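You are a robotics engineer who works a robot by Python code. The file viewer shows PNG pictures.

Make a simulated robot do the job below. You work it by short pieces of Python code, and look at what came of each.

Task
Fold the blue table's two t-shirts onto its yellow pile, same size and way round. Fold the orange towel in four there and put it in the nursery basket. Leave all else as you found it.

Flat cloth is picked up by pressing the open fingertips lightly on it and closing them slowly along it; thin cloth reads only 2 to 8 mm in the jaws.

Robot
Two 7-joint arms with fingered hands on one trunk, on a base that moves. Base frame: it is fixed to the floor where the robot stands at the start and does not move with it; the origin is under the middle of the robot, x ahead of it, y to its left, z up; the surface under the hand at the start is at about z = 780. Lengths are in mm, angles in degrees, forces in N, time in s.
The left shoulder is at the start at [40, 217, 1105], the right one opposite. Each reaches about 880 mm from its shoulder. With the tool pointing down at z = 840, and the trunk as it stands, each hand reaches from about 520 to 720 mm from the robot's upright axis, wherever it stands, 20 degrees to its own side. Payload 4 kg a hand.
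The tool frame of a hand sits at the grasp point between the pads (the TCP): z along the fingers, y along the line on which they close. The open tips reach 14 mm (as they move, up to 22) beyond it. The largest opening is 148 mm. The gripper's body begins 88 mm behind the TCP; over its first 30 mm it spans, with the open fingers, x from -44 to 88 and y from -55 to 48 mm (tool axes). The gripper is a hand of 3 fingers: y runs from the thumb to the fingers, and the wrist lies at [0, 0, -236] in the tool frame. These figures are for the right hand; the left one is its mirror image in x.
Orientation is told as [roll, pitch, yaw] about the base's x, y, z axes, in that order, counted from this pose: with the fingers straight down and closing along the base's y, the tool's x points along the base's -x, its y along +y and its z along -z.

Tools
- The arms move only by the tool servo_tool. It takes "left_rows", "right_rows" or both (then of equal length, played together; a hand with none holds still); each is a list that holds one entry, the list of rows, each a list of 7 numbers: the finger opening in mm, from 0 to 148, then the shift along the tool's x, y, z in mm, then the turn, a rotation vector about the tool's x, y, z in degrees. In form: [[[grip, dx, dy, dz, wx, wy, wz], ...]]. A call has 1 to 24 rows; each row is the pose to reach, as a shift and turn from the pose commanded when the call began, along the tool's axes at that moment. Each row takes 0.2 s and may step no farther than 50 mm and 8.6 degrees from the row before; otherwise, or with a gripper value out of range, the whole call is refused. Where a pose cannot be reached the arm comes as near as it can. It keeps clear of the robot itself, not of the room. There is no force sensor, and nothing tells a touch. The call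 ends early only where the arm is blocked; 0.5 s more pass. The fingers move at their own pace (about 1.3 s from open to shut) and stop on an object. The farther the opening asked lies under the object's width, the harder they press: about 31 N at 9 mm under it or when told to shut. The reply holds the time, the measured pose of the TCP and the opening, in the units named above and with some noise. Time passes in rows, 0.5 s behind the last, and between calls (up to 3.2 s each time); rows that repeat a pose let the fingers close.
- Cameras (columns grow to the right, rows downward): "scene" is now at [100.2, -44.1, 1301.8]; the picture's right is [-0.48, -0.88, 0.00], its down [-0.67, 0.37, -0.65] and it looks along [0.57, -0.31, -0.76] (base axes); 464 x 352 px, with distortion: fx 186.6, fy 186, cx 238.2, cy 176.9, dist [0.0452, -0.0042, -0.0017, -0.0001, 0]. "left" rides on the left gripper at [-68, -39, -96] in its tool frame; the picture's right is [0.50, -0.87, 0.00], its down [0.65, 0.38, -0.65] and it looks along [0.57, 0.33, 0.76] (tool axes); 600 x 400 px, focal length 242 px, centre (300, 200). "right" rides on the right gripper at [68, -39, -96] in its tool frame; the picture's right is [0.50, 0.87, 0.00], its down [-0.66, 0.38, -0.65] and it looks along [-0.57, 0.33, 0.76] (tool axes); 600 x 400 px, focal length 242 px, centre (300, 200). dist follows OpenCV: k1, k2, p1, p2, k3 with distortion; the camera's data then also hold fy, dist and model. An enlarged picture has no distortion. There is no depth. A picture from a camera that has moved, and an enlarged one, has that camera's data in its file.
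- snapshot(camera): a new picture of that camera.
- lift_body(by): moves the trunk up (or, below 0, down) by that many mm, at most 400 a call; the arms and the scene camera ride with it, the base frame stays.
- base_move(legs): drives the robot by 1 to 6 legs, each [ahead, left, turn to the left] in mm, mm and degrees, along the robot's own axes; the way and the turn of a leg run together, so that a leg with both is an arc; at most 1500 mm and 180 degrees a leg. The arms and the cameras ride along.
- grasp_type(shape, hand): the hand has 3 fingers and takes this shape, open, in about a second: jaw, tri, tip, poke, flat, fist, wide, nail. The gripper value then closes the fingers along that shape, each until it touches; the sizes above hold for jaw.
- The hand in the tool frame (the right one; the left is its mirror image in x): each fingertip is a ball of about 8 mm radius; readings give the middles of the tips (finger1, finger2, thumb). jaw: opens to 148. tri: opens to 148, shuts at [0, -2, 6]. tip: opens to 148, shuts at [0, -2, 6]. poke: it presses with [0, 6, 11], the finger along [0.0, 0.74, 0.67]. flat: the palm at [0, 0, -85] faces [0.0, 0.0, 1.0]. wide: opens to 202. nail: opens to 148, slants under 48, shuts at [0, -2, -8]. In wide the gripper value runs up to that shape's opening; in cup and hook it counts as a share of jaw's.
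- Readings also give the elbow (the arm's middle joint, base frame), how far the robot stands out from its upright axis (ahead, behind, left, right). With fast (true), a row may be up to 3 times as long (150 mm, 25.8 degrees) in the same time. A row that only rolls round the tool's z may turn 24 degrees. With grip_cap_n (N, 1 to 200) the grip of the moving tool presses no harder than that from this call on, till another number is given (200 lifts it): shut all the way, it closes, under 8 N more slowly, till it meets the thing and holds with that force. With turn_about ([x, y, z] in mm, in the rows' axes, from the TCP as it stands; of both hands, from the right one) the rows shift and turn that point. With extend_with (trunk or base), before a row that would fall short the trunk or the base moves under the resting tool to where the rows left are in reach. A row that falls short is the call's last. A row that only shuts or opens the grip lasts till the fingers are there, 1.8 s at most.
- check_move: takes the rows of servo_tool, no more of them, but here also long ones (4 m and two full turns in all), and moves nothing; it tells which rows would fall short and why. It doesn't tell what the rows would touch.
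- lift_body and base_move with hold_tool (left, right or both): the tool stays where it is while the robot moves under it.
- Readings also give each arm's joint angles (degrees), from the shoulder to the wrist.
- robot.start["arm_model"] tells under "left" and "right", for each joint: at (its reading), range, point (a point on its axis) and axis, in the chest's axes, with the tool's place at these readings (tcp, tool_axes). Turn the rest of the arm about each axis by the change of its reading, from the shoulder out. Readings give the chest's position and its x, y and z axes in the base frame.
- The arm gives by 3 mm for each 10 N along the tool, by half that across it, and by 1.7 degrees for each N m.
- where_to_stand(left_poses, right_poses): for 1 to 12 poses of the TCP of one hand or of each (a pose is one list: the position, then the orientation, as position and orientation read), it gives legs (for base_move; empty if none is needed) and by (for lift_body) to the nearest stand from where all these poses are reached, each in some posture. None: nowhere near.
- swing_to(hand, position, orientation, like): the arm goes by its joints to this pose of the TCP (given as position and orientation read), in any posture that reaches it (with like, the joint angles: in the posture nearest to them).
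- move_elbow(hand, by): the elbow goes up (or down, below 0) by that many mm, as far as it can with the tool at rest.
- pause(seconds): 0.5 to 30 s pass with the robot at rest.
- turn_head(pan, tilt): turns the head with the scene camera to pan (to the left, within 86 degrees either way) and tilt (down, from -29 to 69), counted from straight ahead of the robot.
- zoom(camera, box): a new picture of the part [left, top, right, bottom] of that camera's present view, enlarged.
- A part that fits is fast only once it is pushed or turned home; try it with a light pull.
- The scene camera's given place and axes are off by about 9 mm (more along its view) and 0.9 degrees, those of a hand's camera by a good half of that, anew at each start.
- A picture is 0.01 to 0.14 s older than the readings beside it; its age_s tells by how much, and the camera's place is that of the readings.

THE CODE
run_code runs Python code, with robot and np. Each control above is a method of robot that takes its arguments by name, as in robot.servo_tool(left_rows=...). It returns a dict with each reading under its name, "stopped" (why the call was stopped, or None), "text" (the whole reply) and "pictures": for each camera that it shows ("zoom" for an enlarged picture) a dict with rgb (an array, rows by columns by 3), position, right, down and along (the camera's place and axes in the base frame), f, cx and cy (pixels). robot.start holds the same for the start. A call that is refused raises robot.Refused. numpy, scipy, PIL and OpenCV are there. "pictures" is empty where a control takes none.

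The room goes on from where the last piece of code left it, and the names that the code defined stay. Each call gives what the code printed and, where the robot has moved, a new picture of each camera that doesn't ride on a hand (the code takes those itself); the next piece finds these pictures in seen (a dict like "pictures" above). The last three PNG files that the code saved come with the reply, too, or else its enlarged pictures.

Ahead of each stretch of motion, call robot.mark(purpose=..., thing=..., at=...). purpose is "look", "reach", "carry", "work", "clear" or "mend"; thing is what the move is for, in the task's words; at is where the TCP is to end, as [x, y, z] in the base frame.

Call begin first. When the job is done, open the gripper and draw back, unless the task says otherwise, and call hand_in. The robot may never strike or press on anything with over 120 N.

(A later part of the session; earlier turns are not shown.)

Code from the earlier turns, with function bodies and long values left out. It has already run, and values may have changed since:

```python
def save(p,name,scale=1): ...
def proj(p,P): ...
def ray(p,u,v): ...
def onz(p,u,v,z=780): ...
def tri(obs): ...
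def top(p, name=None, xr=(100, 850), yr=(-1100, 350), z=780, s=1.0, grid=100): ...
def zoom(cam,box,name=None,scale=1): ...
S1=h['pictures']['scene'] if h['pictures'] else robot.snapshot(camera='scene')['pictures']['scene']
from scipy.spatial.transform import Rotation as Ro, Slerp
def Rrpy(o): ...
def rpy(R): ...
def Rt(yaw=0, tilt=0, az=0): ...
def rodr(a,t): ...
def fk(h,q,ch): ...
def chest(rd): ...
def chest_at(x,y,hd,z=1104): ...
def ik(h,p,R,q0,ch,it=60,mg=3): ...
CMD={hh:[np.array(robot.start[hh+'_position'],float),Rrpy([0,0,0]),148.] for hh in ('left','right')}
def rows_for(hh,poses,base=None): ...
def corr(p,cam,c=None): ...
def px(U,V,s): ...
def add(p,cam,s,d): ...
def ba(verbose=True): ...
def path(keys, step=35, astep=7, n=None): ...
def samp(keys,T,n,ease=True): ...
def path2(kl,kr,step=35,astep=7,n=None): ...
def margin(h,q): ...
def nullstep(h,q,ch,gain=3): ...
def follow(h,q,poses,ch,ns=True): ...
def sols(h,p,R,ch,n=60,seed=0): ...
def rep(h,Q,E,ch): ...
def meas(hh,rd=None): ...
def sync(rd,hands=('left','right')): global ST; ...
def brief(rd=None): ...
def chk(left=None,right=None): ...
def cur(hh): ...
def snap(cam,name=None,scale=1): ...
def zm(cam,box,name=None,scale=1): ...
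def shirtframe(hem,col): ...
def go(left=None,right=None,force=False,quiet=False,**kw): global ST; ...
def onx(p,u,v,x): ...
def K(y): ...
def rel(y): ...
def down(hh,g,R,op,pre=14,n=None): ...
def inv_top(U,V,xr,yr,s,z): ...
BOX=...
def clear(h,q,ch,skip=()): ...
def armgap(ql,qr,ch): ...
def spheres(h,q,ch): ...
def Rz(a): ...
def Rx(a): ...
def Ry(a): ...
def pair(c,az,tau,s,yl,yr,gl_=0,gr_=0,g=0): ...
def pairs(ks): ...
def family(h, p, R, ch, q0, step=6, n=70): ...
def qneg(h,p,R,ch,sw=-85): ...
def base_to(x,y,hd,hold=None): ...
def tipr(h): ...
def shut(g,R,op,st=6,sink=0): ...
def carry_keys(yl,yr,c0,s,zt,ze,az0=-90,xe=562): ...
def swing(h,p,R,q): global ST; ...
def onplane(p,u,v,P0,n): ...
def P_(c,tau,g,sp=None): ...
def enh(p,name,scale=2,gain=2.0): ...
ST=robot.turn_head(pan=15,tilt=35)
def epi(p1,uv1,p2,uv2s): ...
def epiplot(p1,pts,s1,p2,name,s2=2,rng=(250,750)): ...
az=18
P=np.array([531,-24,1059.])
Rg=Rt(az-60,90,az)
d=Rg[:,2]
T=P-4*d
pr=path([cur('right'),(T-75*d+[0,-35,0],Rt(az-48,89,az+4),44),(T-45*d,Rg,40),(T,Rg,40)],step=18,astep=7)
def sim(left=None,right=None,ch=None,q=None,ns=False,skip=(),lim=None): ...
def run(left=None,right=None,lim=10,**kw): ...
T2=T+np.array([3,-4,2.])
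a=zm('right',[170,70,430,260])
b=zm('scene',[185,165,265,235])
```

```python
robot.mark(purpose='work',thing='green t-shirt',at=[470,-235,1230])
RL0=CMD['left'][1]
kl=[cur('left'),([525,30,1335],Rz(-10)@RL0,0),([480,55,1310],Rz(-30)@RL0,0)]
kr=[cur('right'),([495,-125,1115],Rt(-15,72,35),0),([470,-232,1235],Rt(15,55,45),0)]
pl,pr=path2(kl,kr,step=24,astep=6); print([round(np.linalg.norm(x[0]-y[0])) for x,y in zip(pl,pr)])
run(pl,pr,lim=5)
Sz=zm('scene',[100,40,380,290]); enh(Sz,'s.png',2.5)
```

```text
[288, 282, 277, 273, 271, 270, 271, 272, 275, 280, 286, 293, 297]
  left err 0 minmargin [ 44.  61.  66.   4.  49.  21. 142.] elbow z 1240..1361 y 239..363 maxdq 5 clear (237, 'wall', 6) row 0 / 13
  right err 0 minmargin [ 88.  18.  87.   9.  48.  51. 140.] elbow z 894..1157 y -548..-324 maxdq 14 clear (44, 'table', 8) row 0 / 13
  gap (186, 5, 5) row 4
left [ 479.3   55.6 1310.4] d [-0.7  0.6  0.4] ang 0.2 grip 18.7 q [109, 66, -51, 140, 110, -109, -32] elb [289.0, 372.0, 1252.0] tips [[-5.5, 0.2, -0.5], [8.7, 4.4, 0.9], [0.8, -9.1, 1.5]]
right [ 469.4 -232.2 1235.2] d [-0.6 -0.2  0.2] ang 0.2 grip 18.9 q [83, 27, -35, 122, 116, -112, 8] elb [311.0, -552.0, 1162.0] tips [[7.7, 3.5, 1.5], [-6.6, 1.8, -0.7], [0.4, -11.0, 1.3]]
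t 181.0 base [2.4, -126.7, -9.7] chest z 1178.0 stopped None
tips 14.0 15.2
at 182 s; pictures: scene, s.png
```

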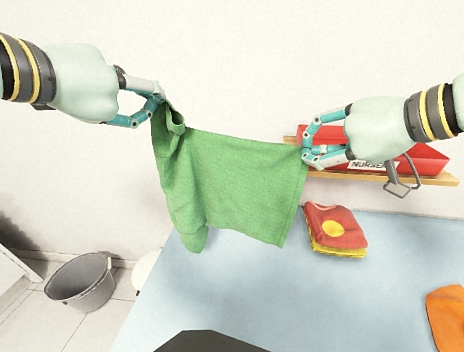

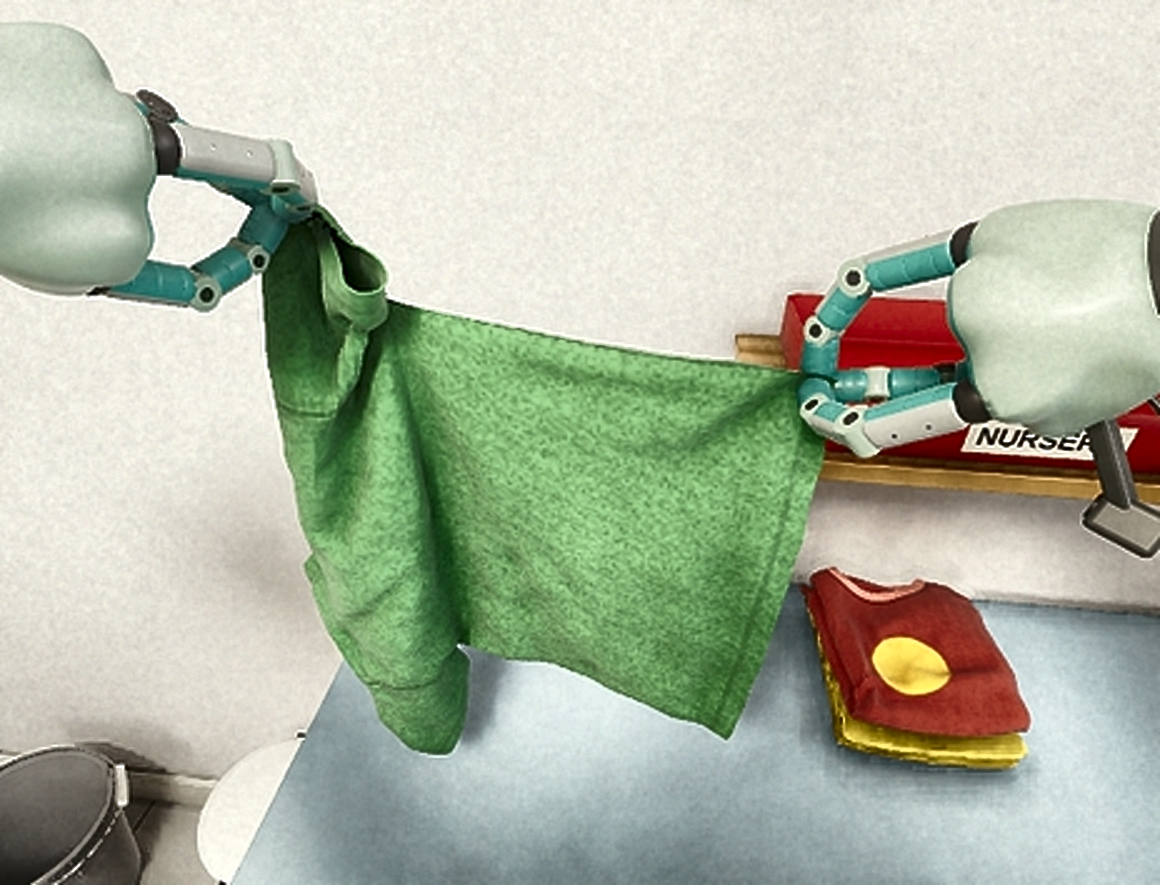

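```python
a=zm('scene',[135,80,225,160]); enh(a,'a.png',2.5)
b=zm('scene',[140,150,250,260]); enh(b,'b.png',2.5)
R1=snap('right'); enh(R1,'r.png',2)
for nm,uv in dict(hc=(805,372),hf=(727,738),arm=(390,302),arm2=(465,645),sl=(440,755),col=(308,560),sh=(283,410),sh2=(375,685)).items(): print(nm,onx(Sz,*px(*uv,2.5),480).round())
```

```text
hc [ 480. -225. 1234.]
hf [ 480. -228.  902.]
arm [ 480.    2. 1263.]
arm2 [480. -16. 991.]
sl [480.  21. 840.]
col [ 480.   93. 1068.]
sh [ 480.   80. 1192.]
sh2 [480.  66. 932.]
at 183 s; pictures: a.png, b.png, r.png
```

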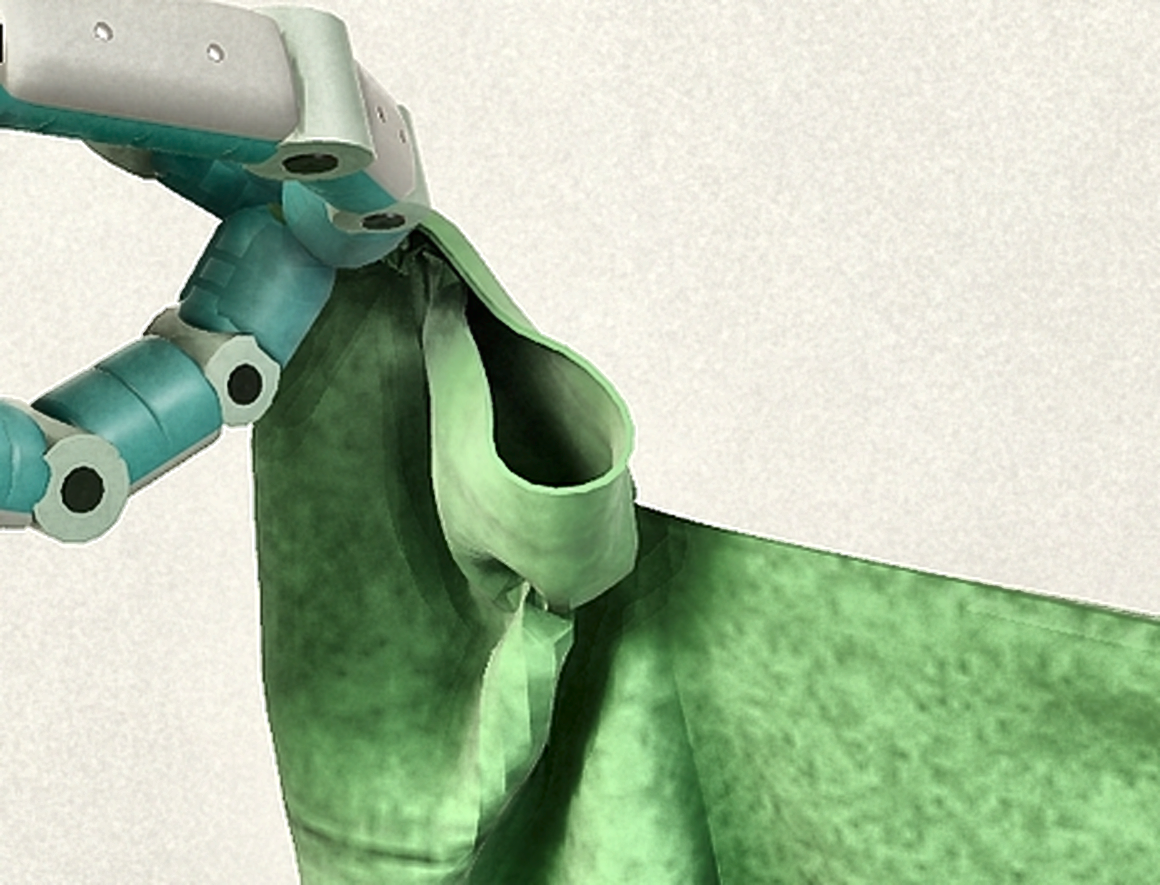

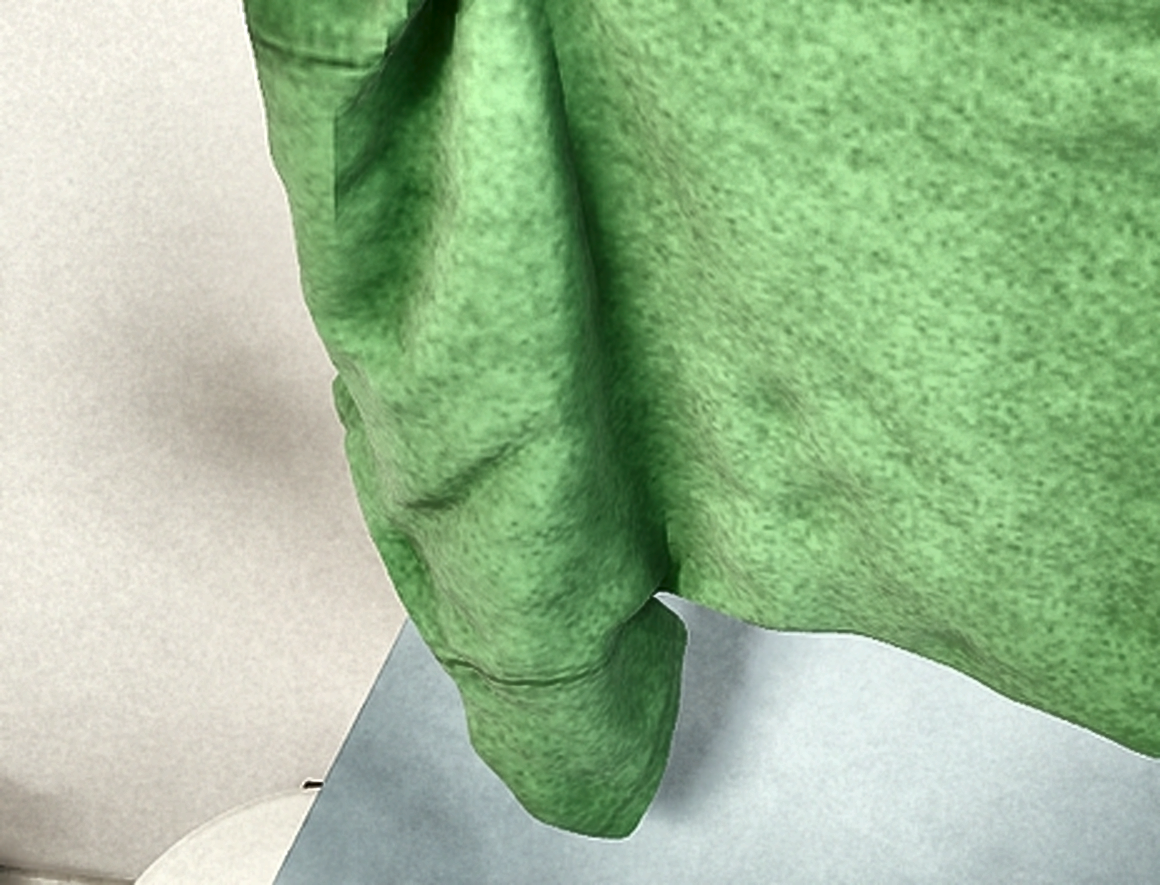

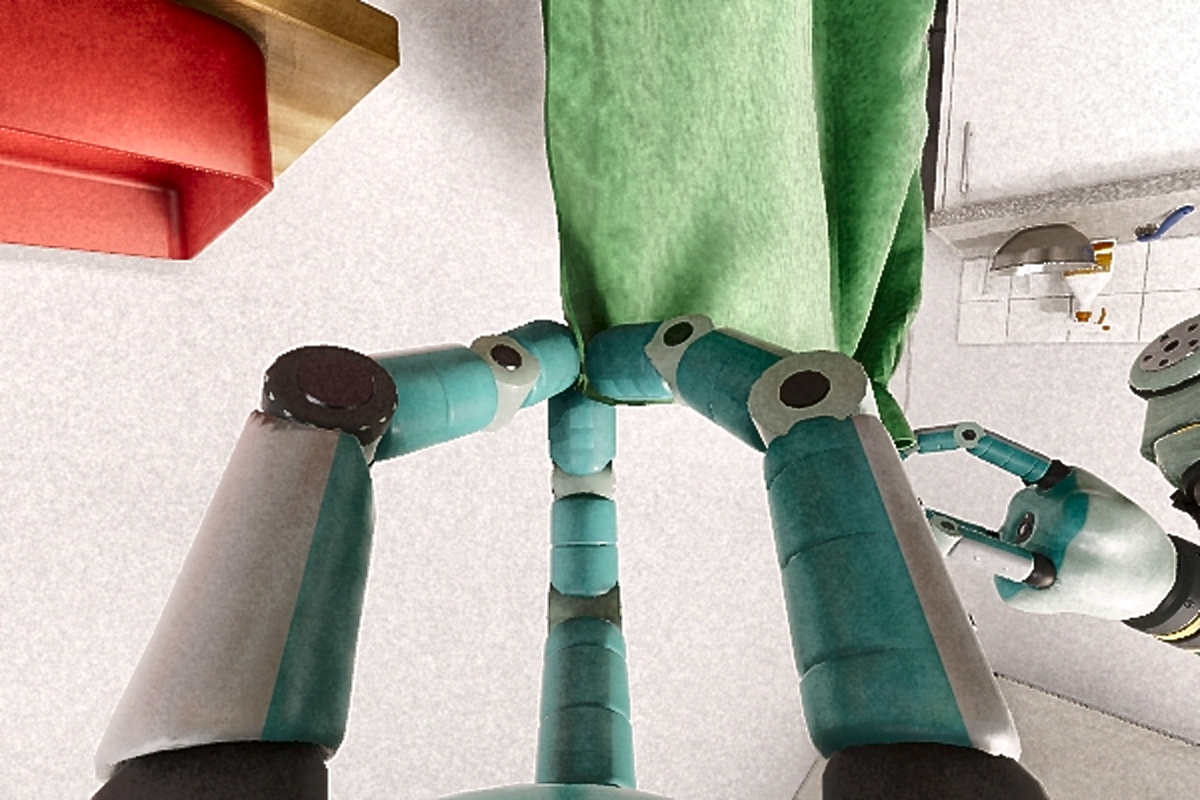

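```python
L1=snap('left'); enh(L1,'l.png',2)
b=zm('scene',[150,160,210,220]); enh(b,'b.png',2.5,gain=3)
```

```text
at 183 s; pictures: l.png, b.png
```

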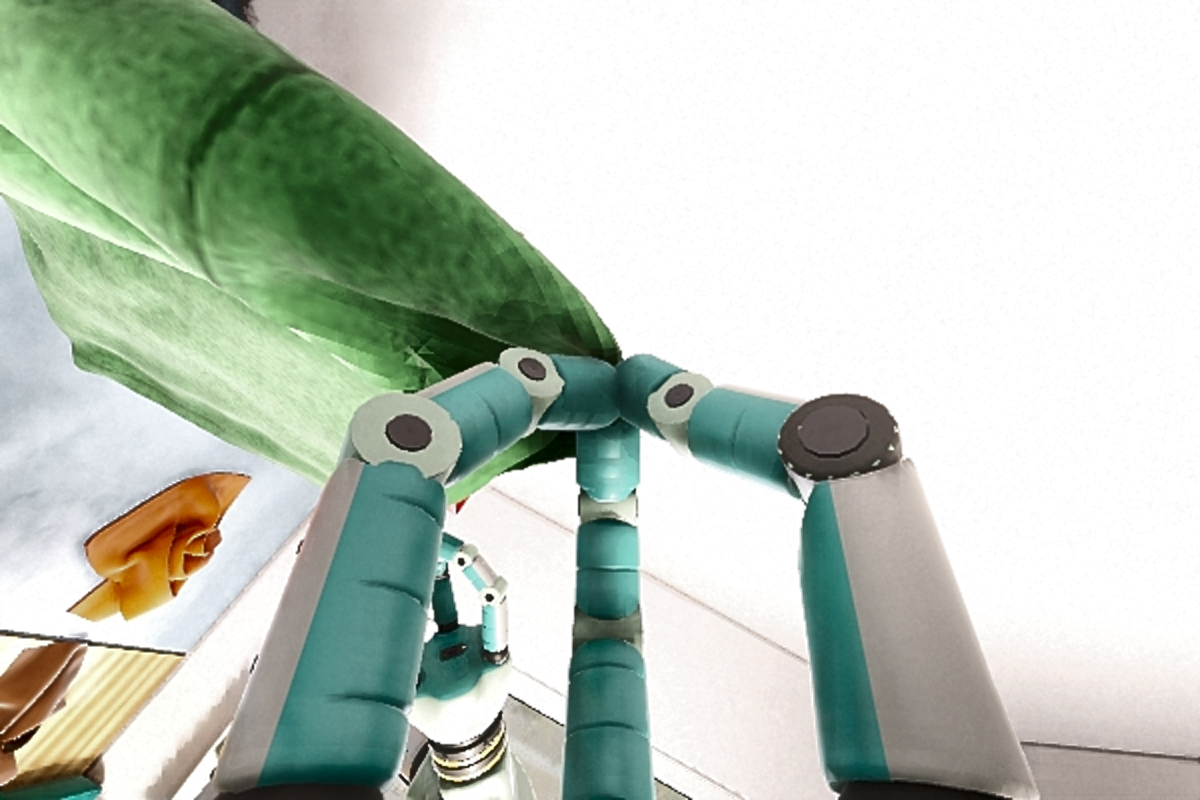

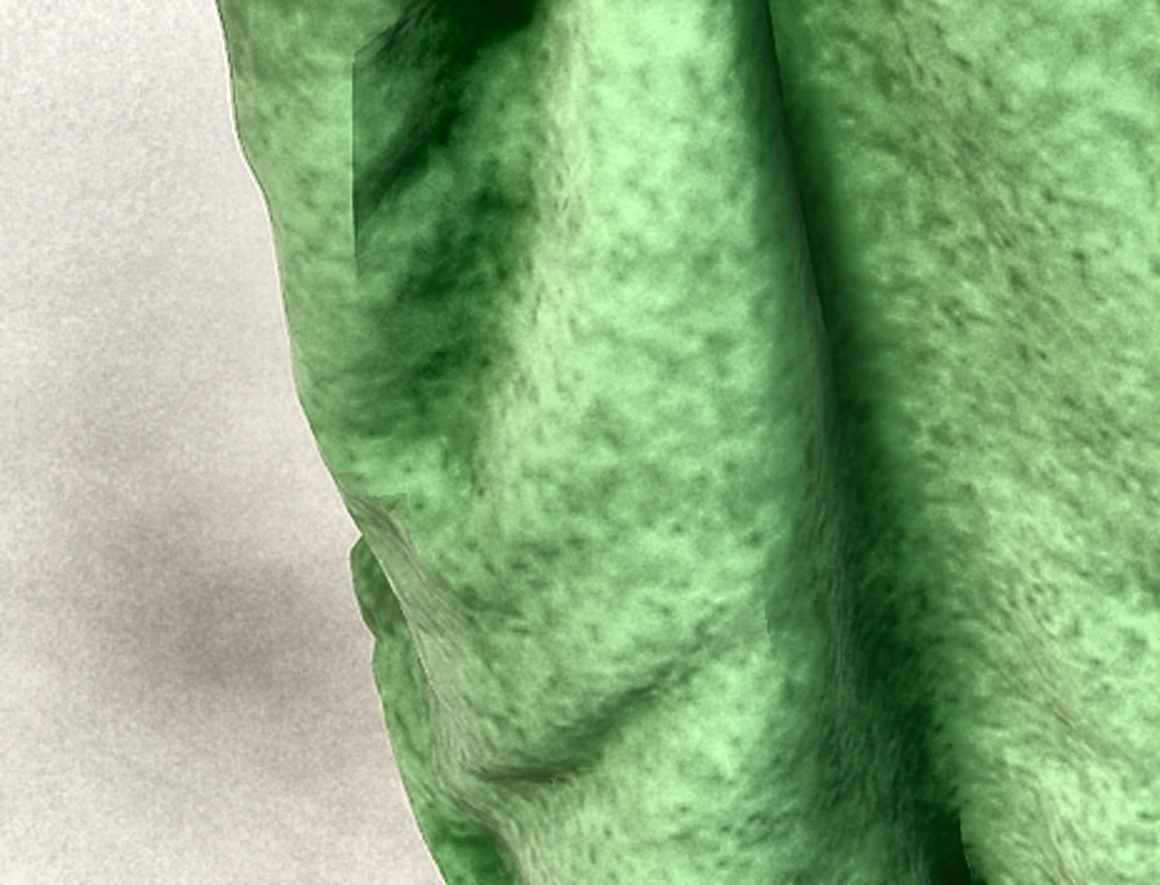

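```python
base_to(-300,-100,0)
RL0=CMD['left'][1]; RR0=CMD['right'][1]
print(rpy(RL0).round(),RL0[:,2].round(2),RR0[:,2].round(2))
Rl=Rz(30)@Ro.from_rotvec(np.radians(20)*np.array([np.sin(np.radians(10)),np.cos(np.radians(10)),0])).as_matrix()@RL0
print(Rl[:,2].round(2))
kl=[cur('left'),([165,45,1130],Rl,0)]; kr=[cur('right'),([170,-250,1150],Rt(15,50,40),0)]
pl,pr=path2(kl,kr,step=22,astep=5); print([round(np.linalg.norm(x[0]-y[0])) for x,y in zip(pl,pr)]); print(sim(pl,pr),chk(pl,pr))
```

```text
left [ 139.2  159.7 1310.2] d [0. 0. 0.] ang 0.0 grip 18.7 q [109, 66, -51, 140, 110, -108, -32] elb [-103.0, 440.0, 1252.0] tips [[-5.5, 0.2, -0.5], [8.7, 4.4, 0.9], [0.8, -9.1, 1.5]]
right [ 177.8 -126.2 1235.2] d [0. 0. 0.] ang 0.0 grip 18.9 q [83, 27, -35, 122, 116, -112, 8] elb [75.0, -468.0, 1162.0] tips [[7.7, 3.5, 1.5], [-8.2, 2.1, 0.0], [0.4, -11.0, 1.3]]
t 186.3 base [-299.5, -100.6, -0.1] chest z 1178.0 stopped None
[-61.  46. 101.] [ 0.92 -0.17 -0.34] [ 0.48  0.67 -0.57]
[ 0.72  0.25 -0.64]
[297, 295, 294, 293, 293, 292, 293, 293, 294, 295, 296]
  left err 17 minmargin [ 43.  48.  42.   3.  48.  40. 132.] elbow z 1257..1369 y 248..435 maxdq 8 clear (392, 'table', 4) row 10 / 11
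  right err 0 minmargin [ 89.  51. 113.  10.  48.  51. 164.] elbow z 1109..1156 y -566..-472 maxdq 2 clear (45, 'bottle', 8) row 10 / 11
  gap (197, 4, 5) row 10
{'left': array([ 125.,   25., -105.,  137.,  116., -123.,   40.]), 'right': array([  69.,   46.,  -30.,  134.,  115., -113.,    7.])} left hand would fall short: row 3, 4, 5, 6, 7 (row 3: joint 4 at its end (1 is at the shoulder); short by 7.0 mm and 1.0 degrees; another posture of the arm reaches the last pose; with extend_with the robot looks for a place from which the rows are in reach)
at 187 s; pictures: scene
```

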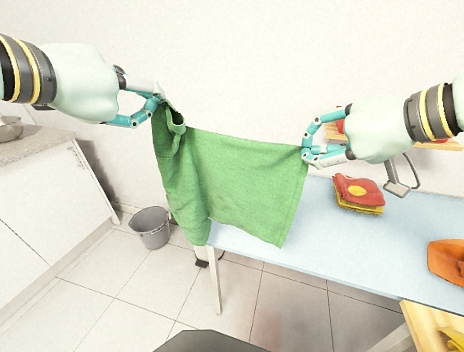

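```python
Rl=Rz(35)@Ro.from_rotvec(np.radians(42)*np.array([np.sin(np.radians(10)),np.cos(np.radians(10)),0])).as_matrix()@RL0
print(Rl[:,2].round(2),rpy(Rl).round())
Rm=Slerp([0,1],Ro.from_matrix([RL0,Rl]))(.45).as_matrix()
kl=[cur('left'),([172,95,1210],Rm,0),([165,45,1090],Rl,0)]; kr=[cur('right'),([176,-197,1180],Rt(15,52,42),0),([170,-250,1110],Rt(20,45,35),0)]
pl,pr=path2(kl,kr,step=24,astep=5); print([round(np.linalg.norm(x[0]-y[0])) for x,y in zip(pl,pr)]); run(pl,pr)
ST=robot.turn_head(pan=0,tilt=52)
Sz=zm('scene',[100,60,380,300]); enh(Sz,'s.png',2.5); L1=snap('left'); enh(L1,'l.png',1.5)
```

```text
[ 0.43  0.19 -0.88] [-19.  21. 161.]
[297, 296, 295, 294, 294, 294, 294, 294, 294, 294, 295, 295, 296]
  left err 0 minmargin [ 53.  53.  53.   4.  36.  39. 144.] elbow z 1256..1317 y 278..434 maxdq 8 clear (370, 'table', 4) row 12 / 13
  right err 0 minmargin [ 88.  51. 111.   8.  48.  47. 158.] elbow z 1102..1156 y -561..-473 maxdq 2 clear (41, 'bottle', 8) row 12 / 13
  gap (197, 4, 5) row 12
left [ 165.6   43.3 1090.1] d [ 0.6 -1.7  0.1] ang 0.2 grip 17.6 q [114, 31, -94, 125, 128, -121, 28] elb [42.0, 278.0, 1312.0] tips [[-5.8, -1.2, -1.2], [8.9, 4.9, 1.1], [0.8, -9.1, 1.5]]
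right [ 169.4 -249.9 1110.1] d [-0.6  0.1  0.1] ang 0.2 grip 18.7 q [70, 45, -37, 137, 112, -117, 6] elb [2.0, -565.0, 1107.0] tips [[7.7, 3.5, 1.5], [-6.7, 0.9, 0.8], [0.4, -11.0, 1.3]]
t 193.7 base [-299.5, -100.7, -0.1] chest z 1177.9 stopped None
tips 14.3 14.9
at 195 s; pictures: scene, s.png, l.png
```

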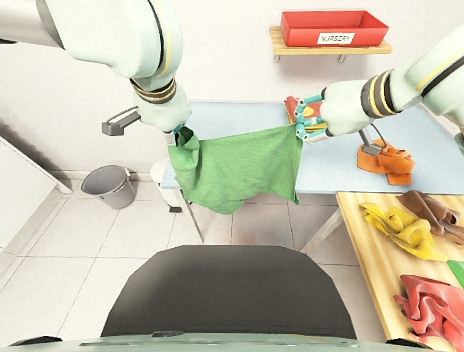

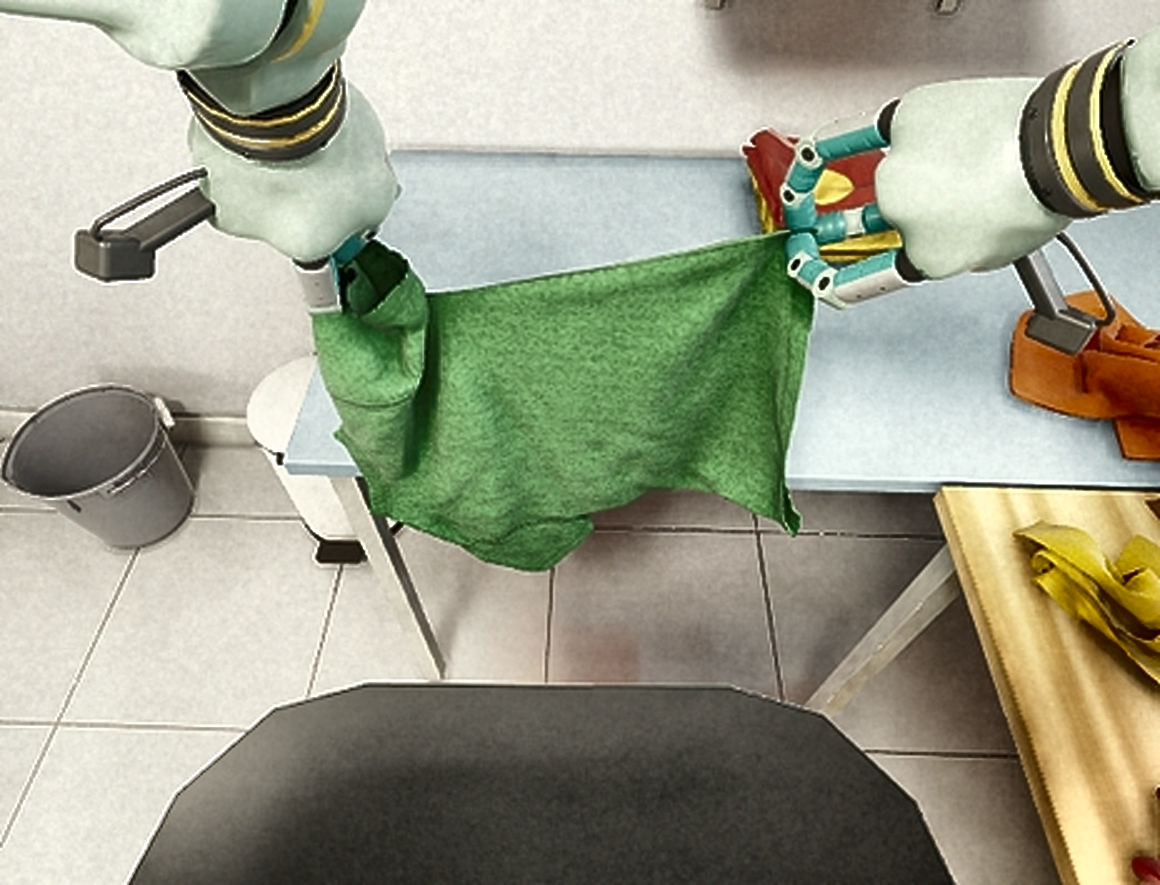

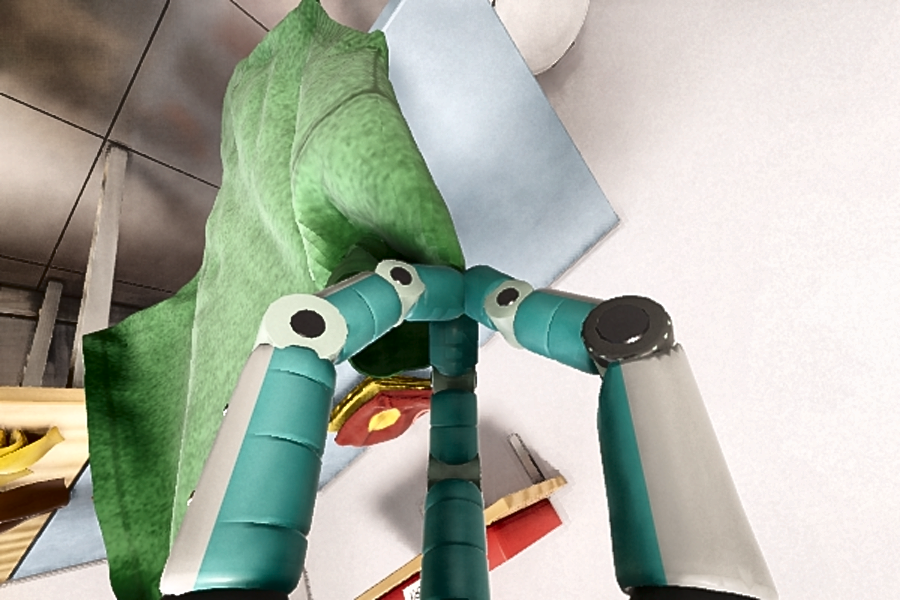

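```python
robot.mark(purpose='work',thing='green t-shirt',at=[670,-255,835])
Rl2=Rz(-15)@Rl
kl=[cur('left'),([180,42,985],Rz(-5)@Rl,0),([270,38,915],Rl2,0)]; kr=[cur('right'),([182,-253,990],Rt(22,42,30),0),([265,-257,900],Rt(25,38,20),0)]
pl,pr=path2(kl,kr,step=24,astep=5); run(pl,pr)
base_to(-70,-100,0)
Sz=zm('scene',[110,110,350,290]); enh(Sz,'s.png',2.5); L1=snap('left'); enh(L1,'l.png',1.5); R1=snap('right'); enh(R1,'r.png',1.5)
```

```text
left err 0 minmargin [ 58.  54.  52.  17.  38.  43. 144.] elbow z 1120..1299 y 279..290 maxdq 8 clear (184, 'table', 4) row 11 / 12
  right err 0 minmargin [104.  55. 109.   6.  54.  47. 141.] elbow z 953..1093 y -562..-494 maxdq 5 clear (-40, 'bottle', 8) row 5 / 12
  gap (197, 4, 5) row 0
Traceback (most recent call last):
  File "code75", line 5, in <module>
    pl,pr=path2(kl,kr,step=24,astep=5); run(pl,pr)
                                        ~~~^^^^^^^
  File "code69", line 14, in run
    sim(left,right,lim=lim); go(left,right,**kw); print('tips',tipr('left'),tipr('right'))
    ~~~^^^^^^^^^^^^^^^^^^^^
  File "code69", line 11, in sim
    if lim is not None and worst<lim: raise RuntimeError('too close')
                                      ^^^^^^^^^^^^^^^^^^^^^^^^^^^^^^^
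RuntimeError: too close
at 195 s; pictures: none, as the robot has not moved
```

```python
S1c=corr(S1,'scene')
bb=onz(S1c,*px(713,322,2),780); print(bb.round())
d=ray(S1c,*px(761,243,2)); o=S1c['position']; t=np.linalg.lstsq(d[:2,None],(bb-o)[:2],rcond=None)[0][0]; print((o+t*d).round())
```

```text
[-328. -684.  780.]
[-319. -689.  949.]
at 195 s; pictures: none, as the robot has not moved
```

```python
BOX['bottle']=([-380,-740,780],[-270,-630,975])
run(pl,pr)
base_to(-70,-100,0)
Sz=zm('scene',[110,110,350,290]); enh(Sz,'s.png',2.5); L1=snap('left'); enh(L1,'l.png',1.5); R1=snap('right'); enh(R1,'r.png',1.5)
```

```text
left err 0 minmargin [ 58.  54.  52.  17.  38.  43. 144.] elbow z 1120..1299 y 279..290 maxdq 8 clear (184, 'table', 4) row 11 / 12
  right err 0 minmargin [104.  55. 109.   6.  54.  47. 141.] elbow z 953..1093 y -562..-494 maxdq 5 clear (33, 'wood', 8) row 11 / 12
  gap (197, 4, 5) row 0
left [270.6  37.6 914.7] d [ 0.6 -0.4 -0.3] ang 0.2 grip 17.6 q [80, 32, -87, 109, 88, -108, -9] elb [63.0, 284.0, 1125.0] tips [[-5.8, -1.2, -1.2], [8.9, 4.9, 1.1], [0.8, -9.1, 1.5]]
right [ 264.9 -256.6  899.5] d [-0.1  0.4 -0.5] ang 0.3 grip 18.5 q [41, 32, -38, 117, 72, -109, -30] elb [-32.0, -495.0, 952.0] tips [[5.8, 3.9, 1.3], [-6.7, 0.9, 0.8], [0.4, -11.0, 1.3]]
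t 198.1 base [-299.5, -100.7, -0.1] chest z 1177.9 stopped None
tips 14.3 14.2
left [497.1  39.2 916.3] d [0. 0. 0.] ang 0.0 grip 17.6 q [80, 32, -87, 110, 88, -108, -9] elb [291.0, 285.0, 1125.0] tips [[-5.4, 0.3, -1.2], [8.9, 4.9, 1.1], [0.8, -9.1, 1.5]]
right [ 491.7 -255.3  900.9] d [0. 0. 0.] ang 0.0 grip 18.5 q [41, 32, -38, 118, 72, -110, -30] elb [198.0, -495.0, 952.0] tips [[5.8, 3.9, 1.3], [-6.7, 0.9, 0.8], [0.4, -11.0, 1.3]]
t 200.5 base [-68.3, -98.3, 0.0] chest z 1178.0 stopped None
at 201 s; pictures: scene, s.png, l.png, r.png
```

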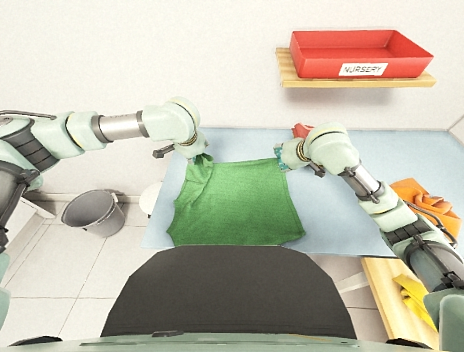

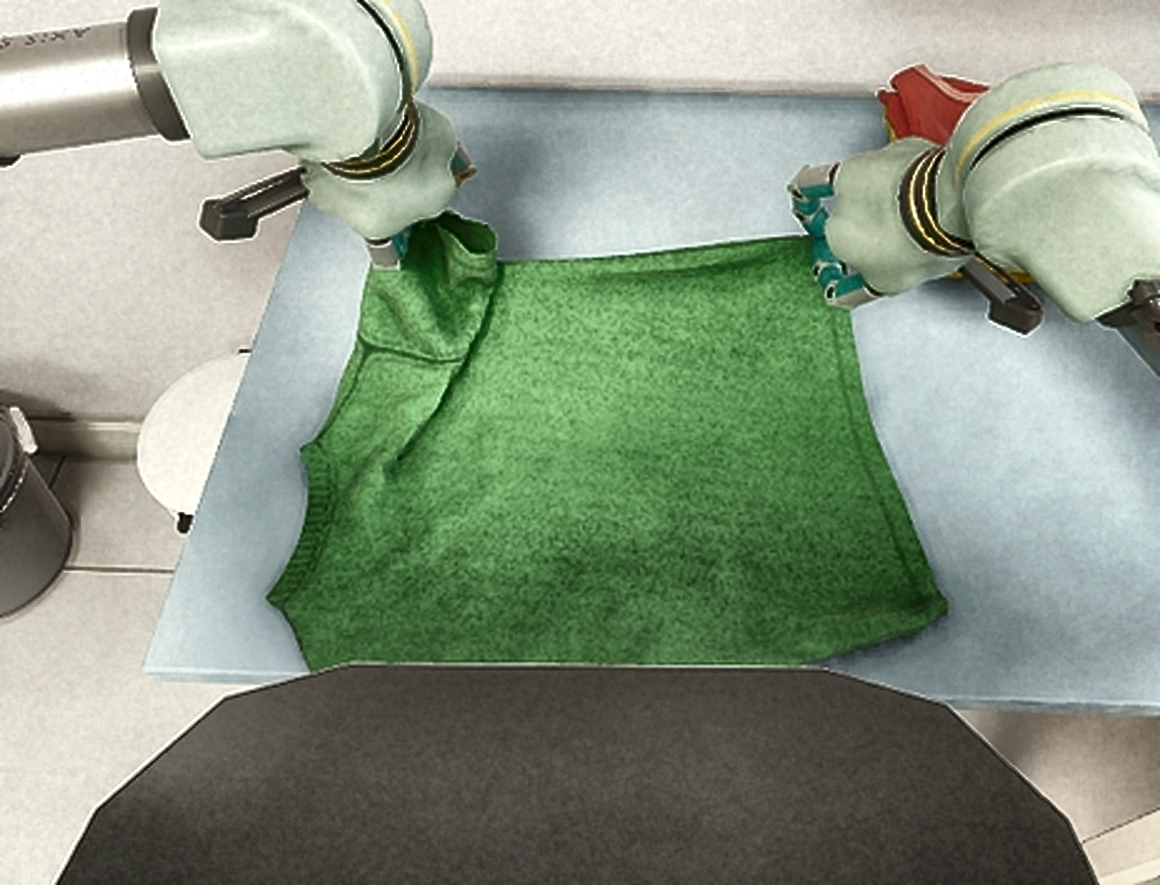

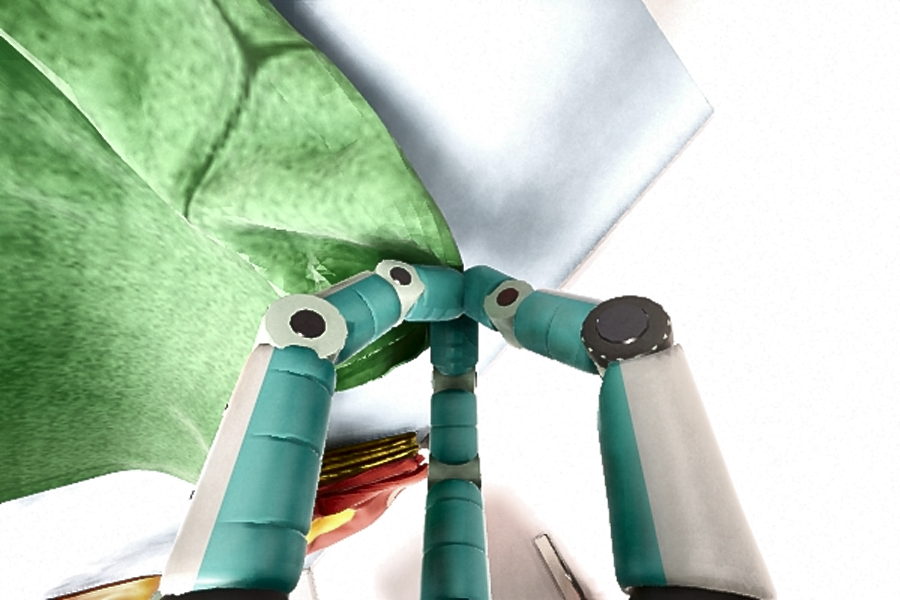

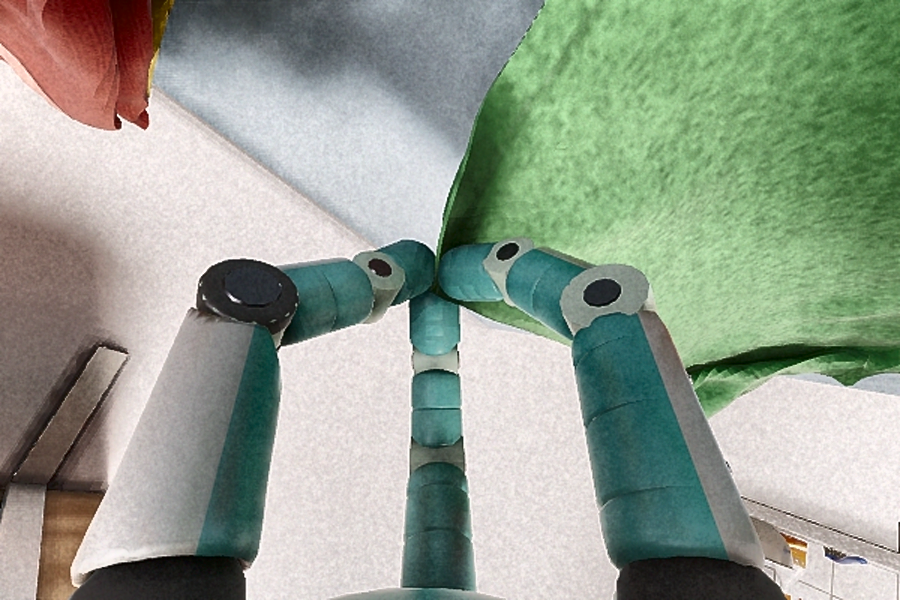

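```python
top(Sz,'t.png',xr=(180,720),yr=(-400,220),z=783,s=2,grid=50);
```

```text
at 201 s; pictures: t.png
```

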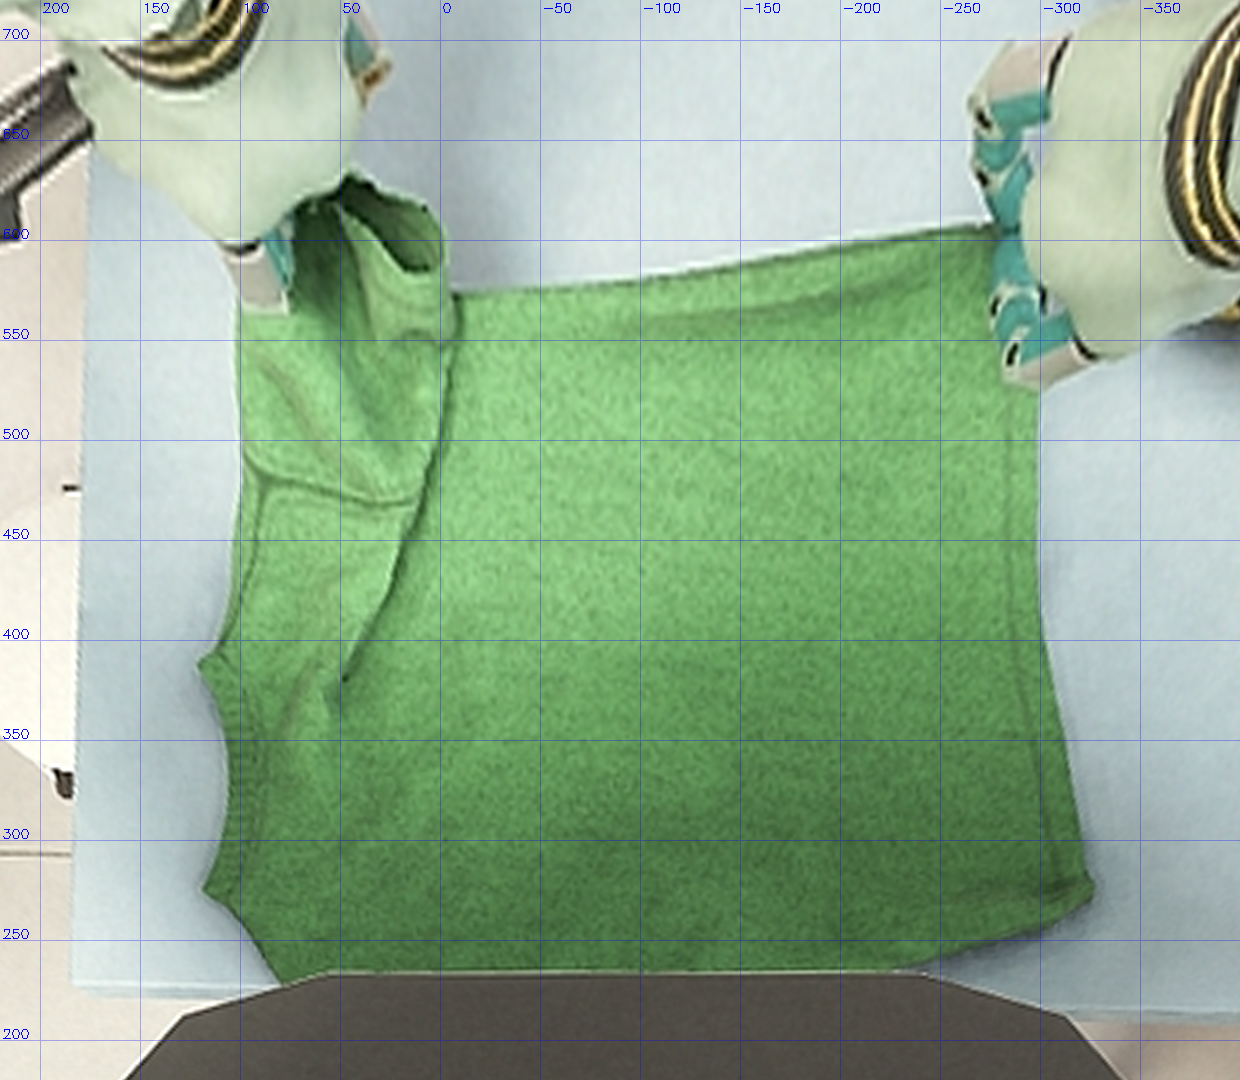

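```python
RLc=CMD['left'][1]; RRc=CMD['right'][1]; print(RLc[:,2].round(2),RRc[:,2].round(2))
kl=[cur('left'),([605,40,890],Ry(-8)@RLc,0),([708,42,850],Ry(-17)@RLc,0)]; kr=[cur('right'),([555,-253,868],RRc,0),([624,-250,828],RRc,0)]
pl,pr=path2(kl,kr,step=22,astep=5); print([round(np.linalg.norm(x[0]-y[0])) for x,y in zip(pl,pr)]); run(pl,pr)
Sz=zm('scene',[130,110,350,270]); enh(Sz,'s.png',2.5); top(Sz,'t.png',xr=(180,780),yr=(-400,220),z=783,s=1.8,grid=50);
```

```text
[ 0.47  0.08 -0.88] [ 0.58  0.22 -0.79]
[295, 295, 296, 296, 297, 298, 299, 300, 301, 303, 304, 305]
  left err 0 minmargin [ 91.  37.  61.  38.  79.  57. 126.] elbow z 1066..1119 y 177..281 maxdq 7 clear (84, 'wall', 6) row 11 / 12
  right err 0 minmargin [107.  43. 109.  29.  93.  56. 111.] elbow z 948..958 y -490..-422 maxdq 5 clear (29, 'wood', 8) row 2 / 12
  gap (199, 5, 5) row 0
left [710.1  42.  848.7] d [ 2.1  0.  -1.3] ang 0.3 grip 17.6 q [71, 15, -83, 56, 51, -64, -45] elb [313.0, 183.0, 1067.0] tips [[-6.3, -1.2, -1.6], [8.9, 4.9, 1.1], [0.8, -9.1, 1.5]]
right [ 625.6 -249.6  826.8] d [ 1.6  0.4 -1.2] ang 0.1 grip 18.5 q [47, 21, -39, 79, 58, -81, -60] elb [242.0, -428.0, 959.0] tips [[5.8, 3.9, 1.3], [-6.7, 0.9, 0.8], [0.4, -11.0, 1.3]]
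t 204.1 base [-68.3, -98.3, 0.0] chest z 1177.9 stopped None
tips 14.6 14.2
at 204 s; pictures: scene, s.png, t.png
```

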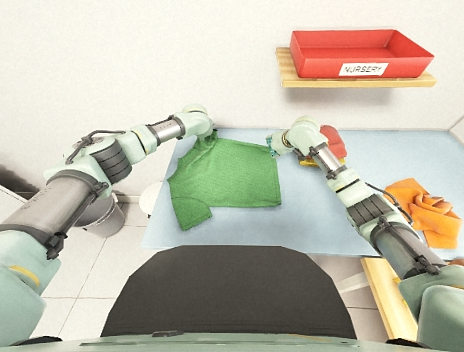

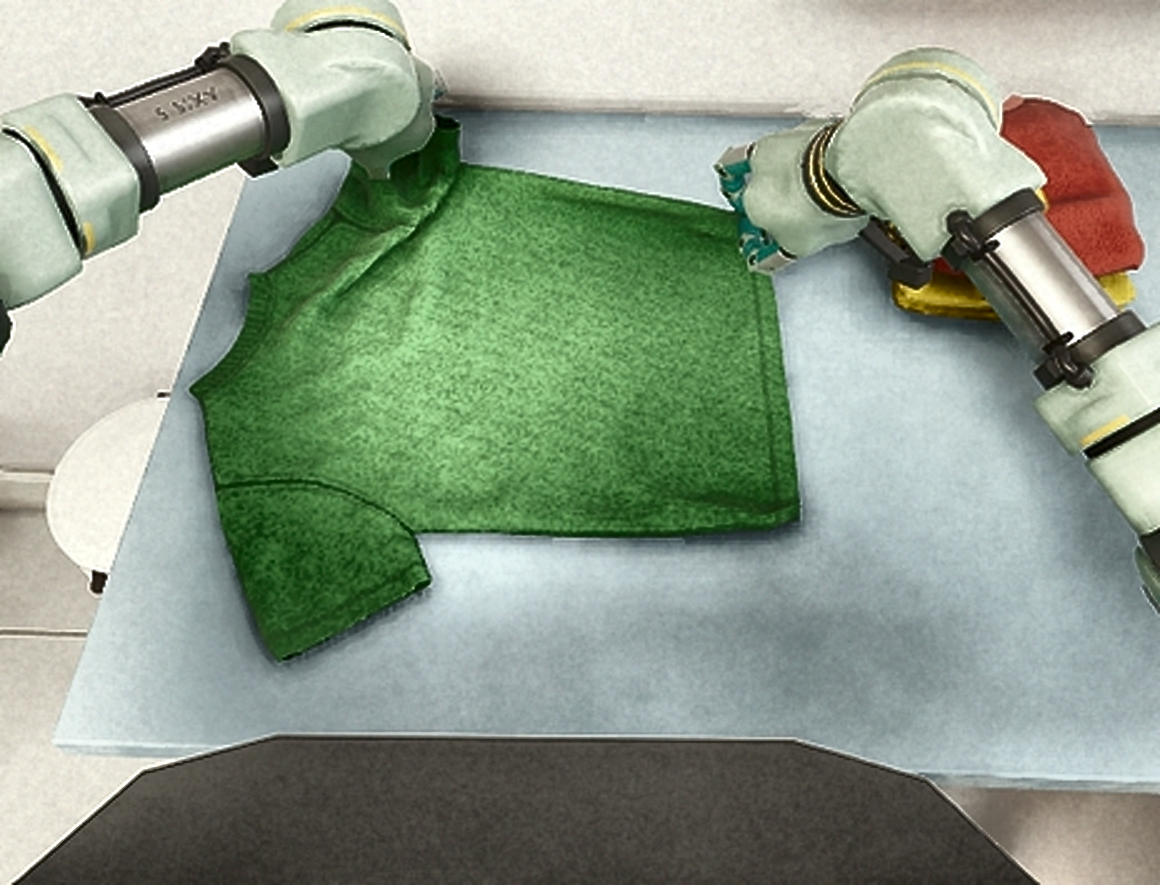

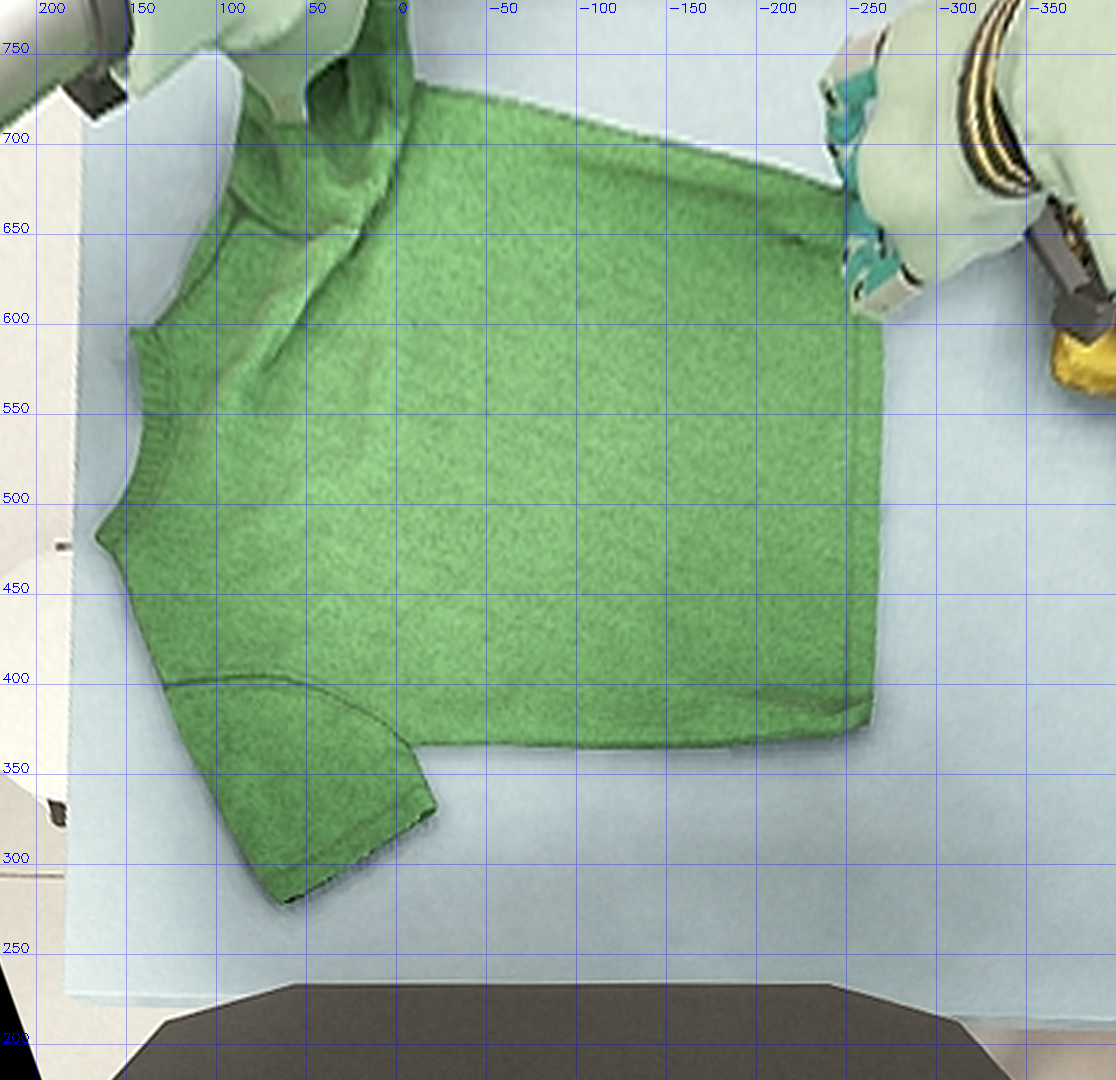

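```python
RLc=CMD['left'][1]; RRc=CMD['right'][1]
kl=[cur('left'),([662,38,880],RLc,0),([600,34,885],RLc,0),([556,31,858],RLc,0),([536,30,828],RLc,0)]
kr=[cur('right'),([618,-251,829],RRc,0),([608,-252,828],RRc,0),([598,-253,821],RRc,0),([591,-253,812],RRc,0)]
pl,pr=path2(kl,kr,step=20,astep=5); run(pl,pr)
Sz=zm('scene',[130,110,350,270]); enh(Sz,'s.png',2.5); L1=snap('left'); enh(L1,'l.png',1.5); R1=snap('right'); enh(R1,'r.png',1.5)
```

```text
left err 0 minmargin [ 98.  39.  62.  40. 109.  67. 129.] elbow z 1022..1071 y 191..270 maxdq 7 clear (68, 'table', 7) row 11 / 12
  right err 0 minmargin [108.  44. 108.  58. 105.  81. 112.] elbow z 941..959 y -444..-428 maxdq 1 clear (23, 'wood', 8) row 11 / 12
  gap (193, 5, 5) row 9
left [537.6  30.3 826.9] d [ 1.6  0.3 -1.1] ang 0.3 grip 17.6 q [62, 30, -85, 104, 48, -97, -11] elb [264.0, 271.0, 1024.0] tips [[-6.3, -1.2, -1.6], [8.9, 4.9, 1.1], [0.8, -9.1, 1.5]]
right [ 592.5 -253.   810.1] d [ 1.5  0.  -1.9] ang 0.1 grip 18.5 q [42, 23, -38, 86, 56, -83, -56] elb [217.0, -442.0, 938.0] tips [[5.8, 3.9, 1.3], [-6.7, 0.9, 0.8], [0.4, -11.0, 1.3]]
t 207.3 base [-68.3, -98.3, 0.0] chest z 1178.4 stopped None
tips 14.6 14.2
at 207 s; pictures: scene, s.png, l.png, r.png
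```

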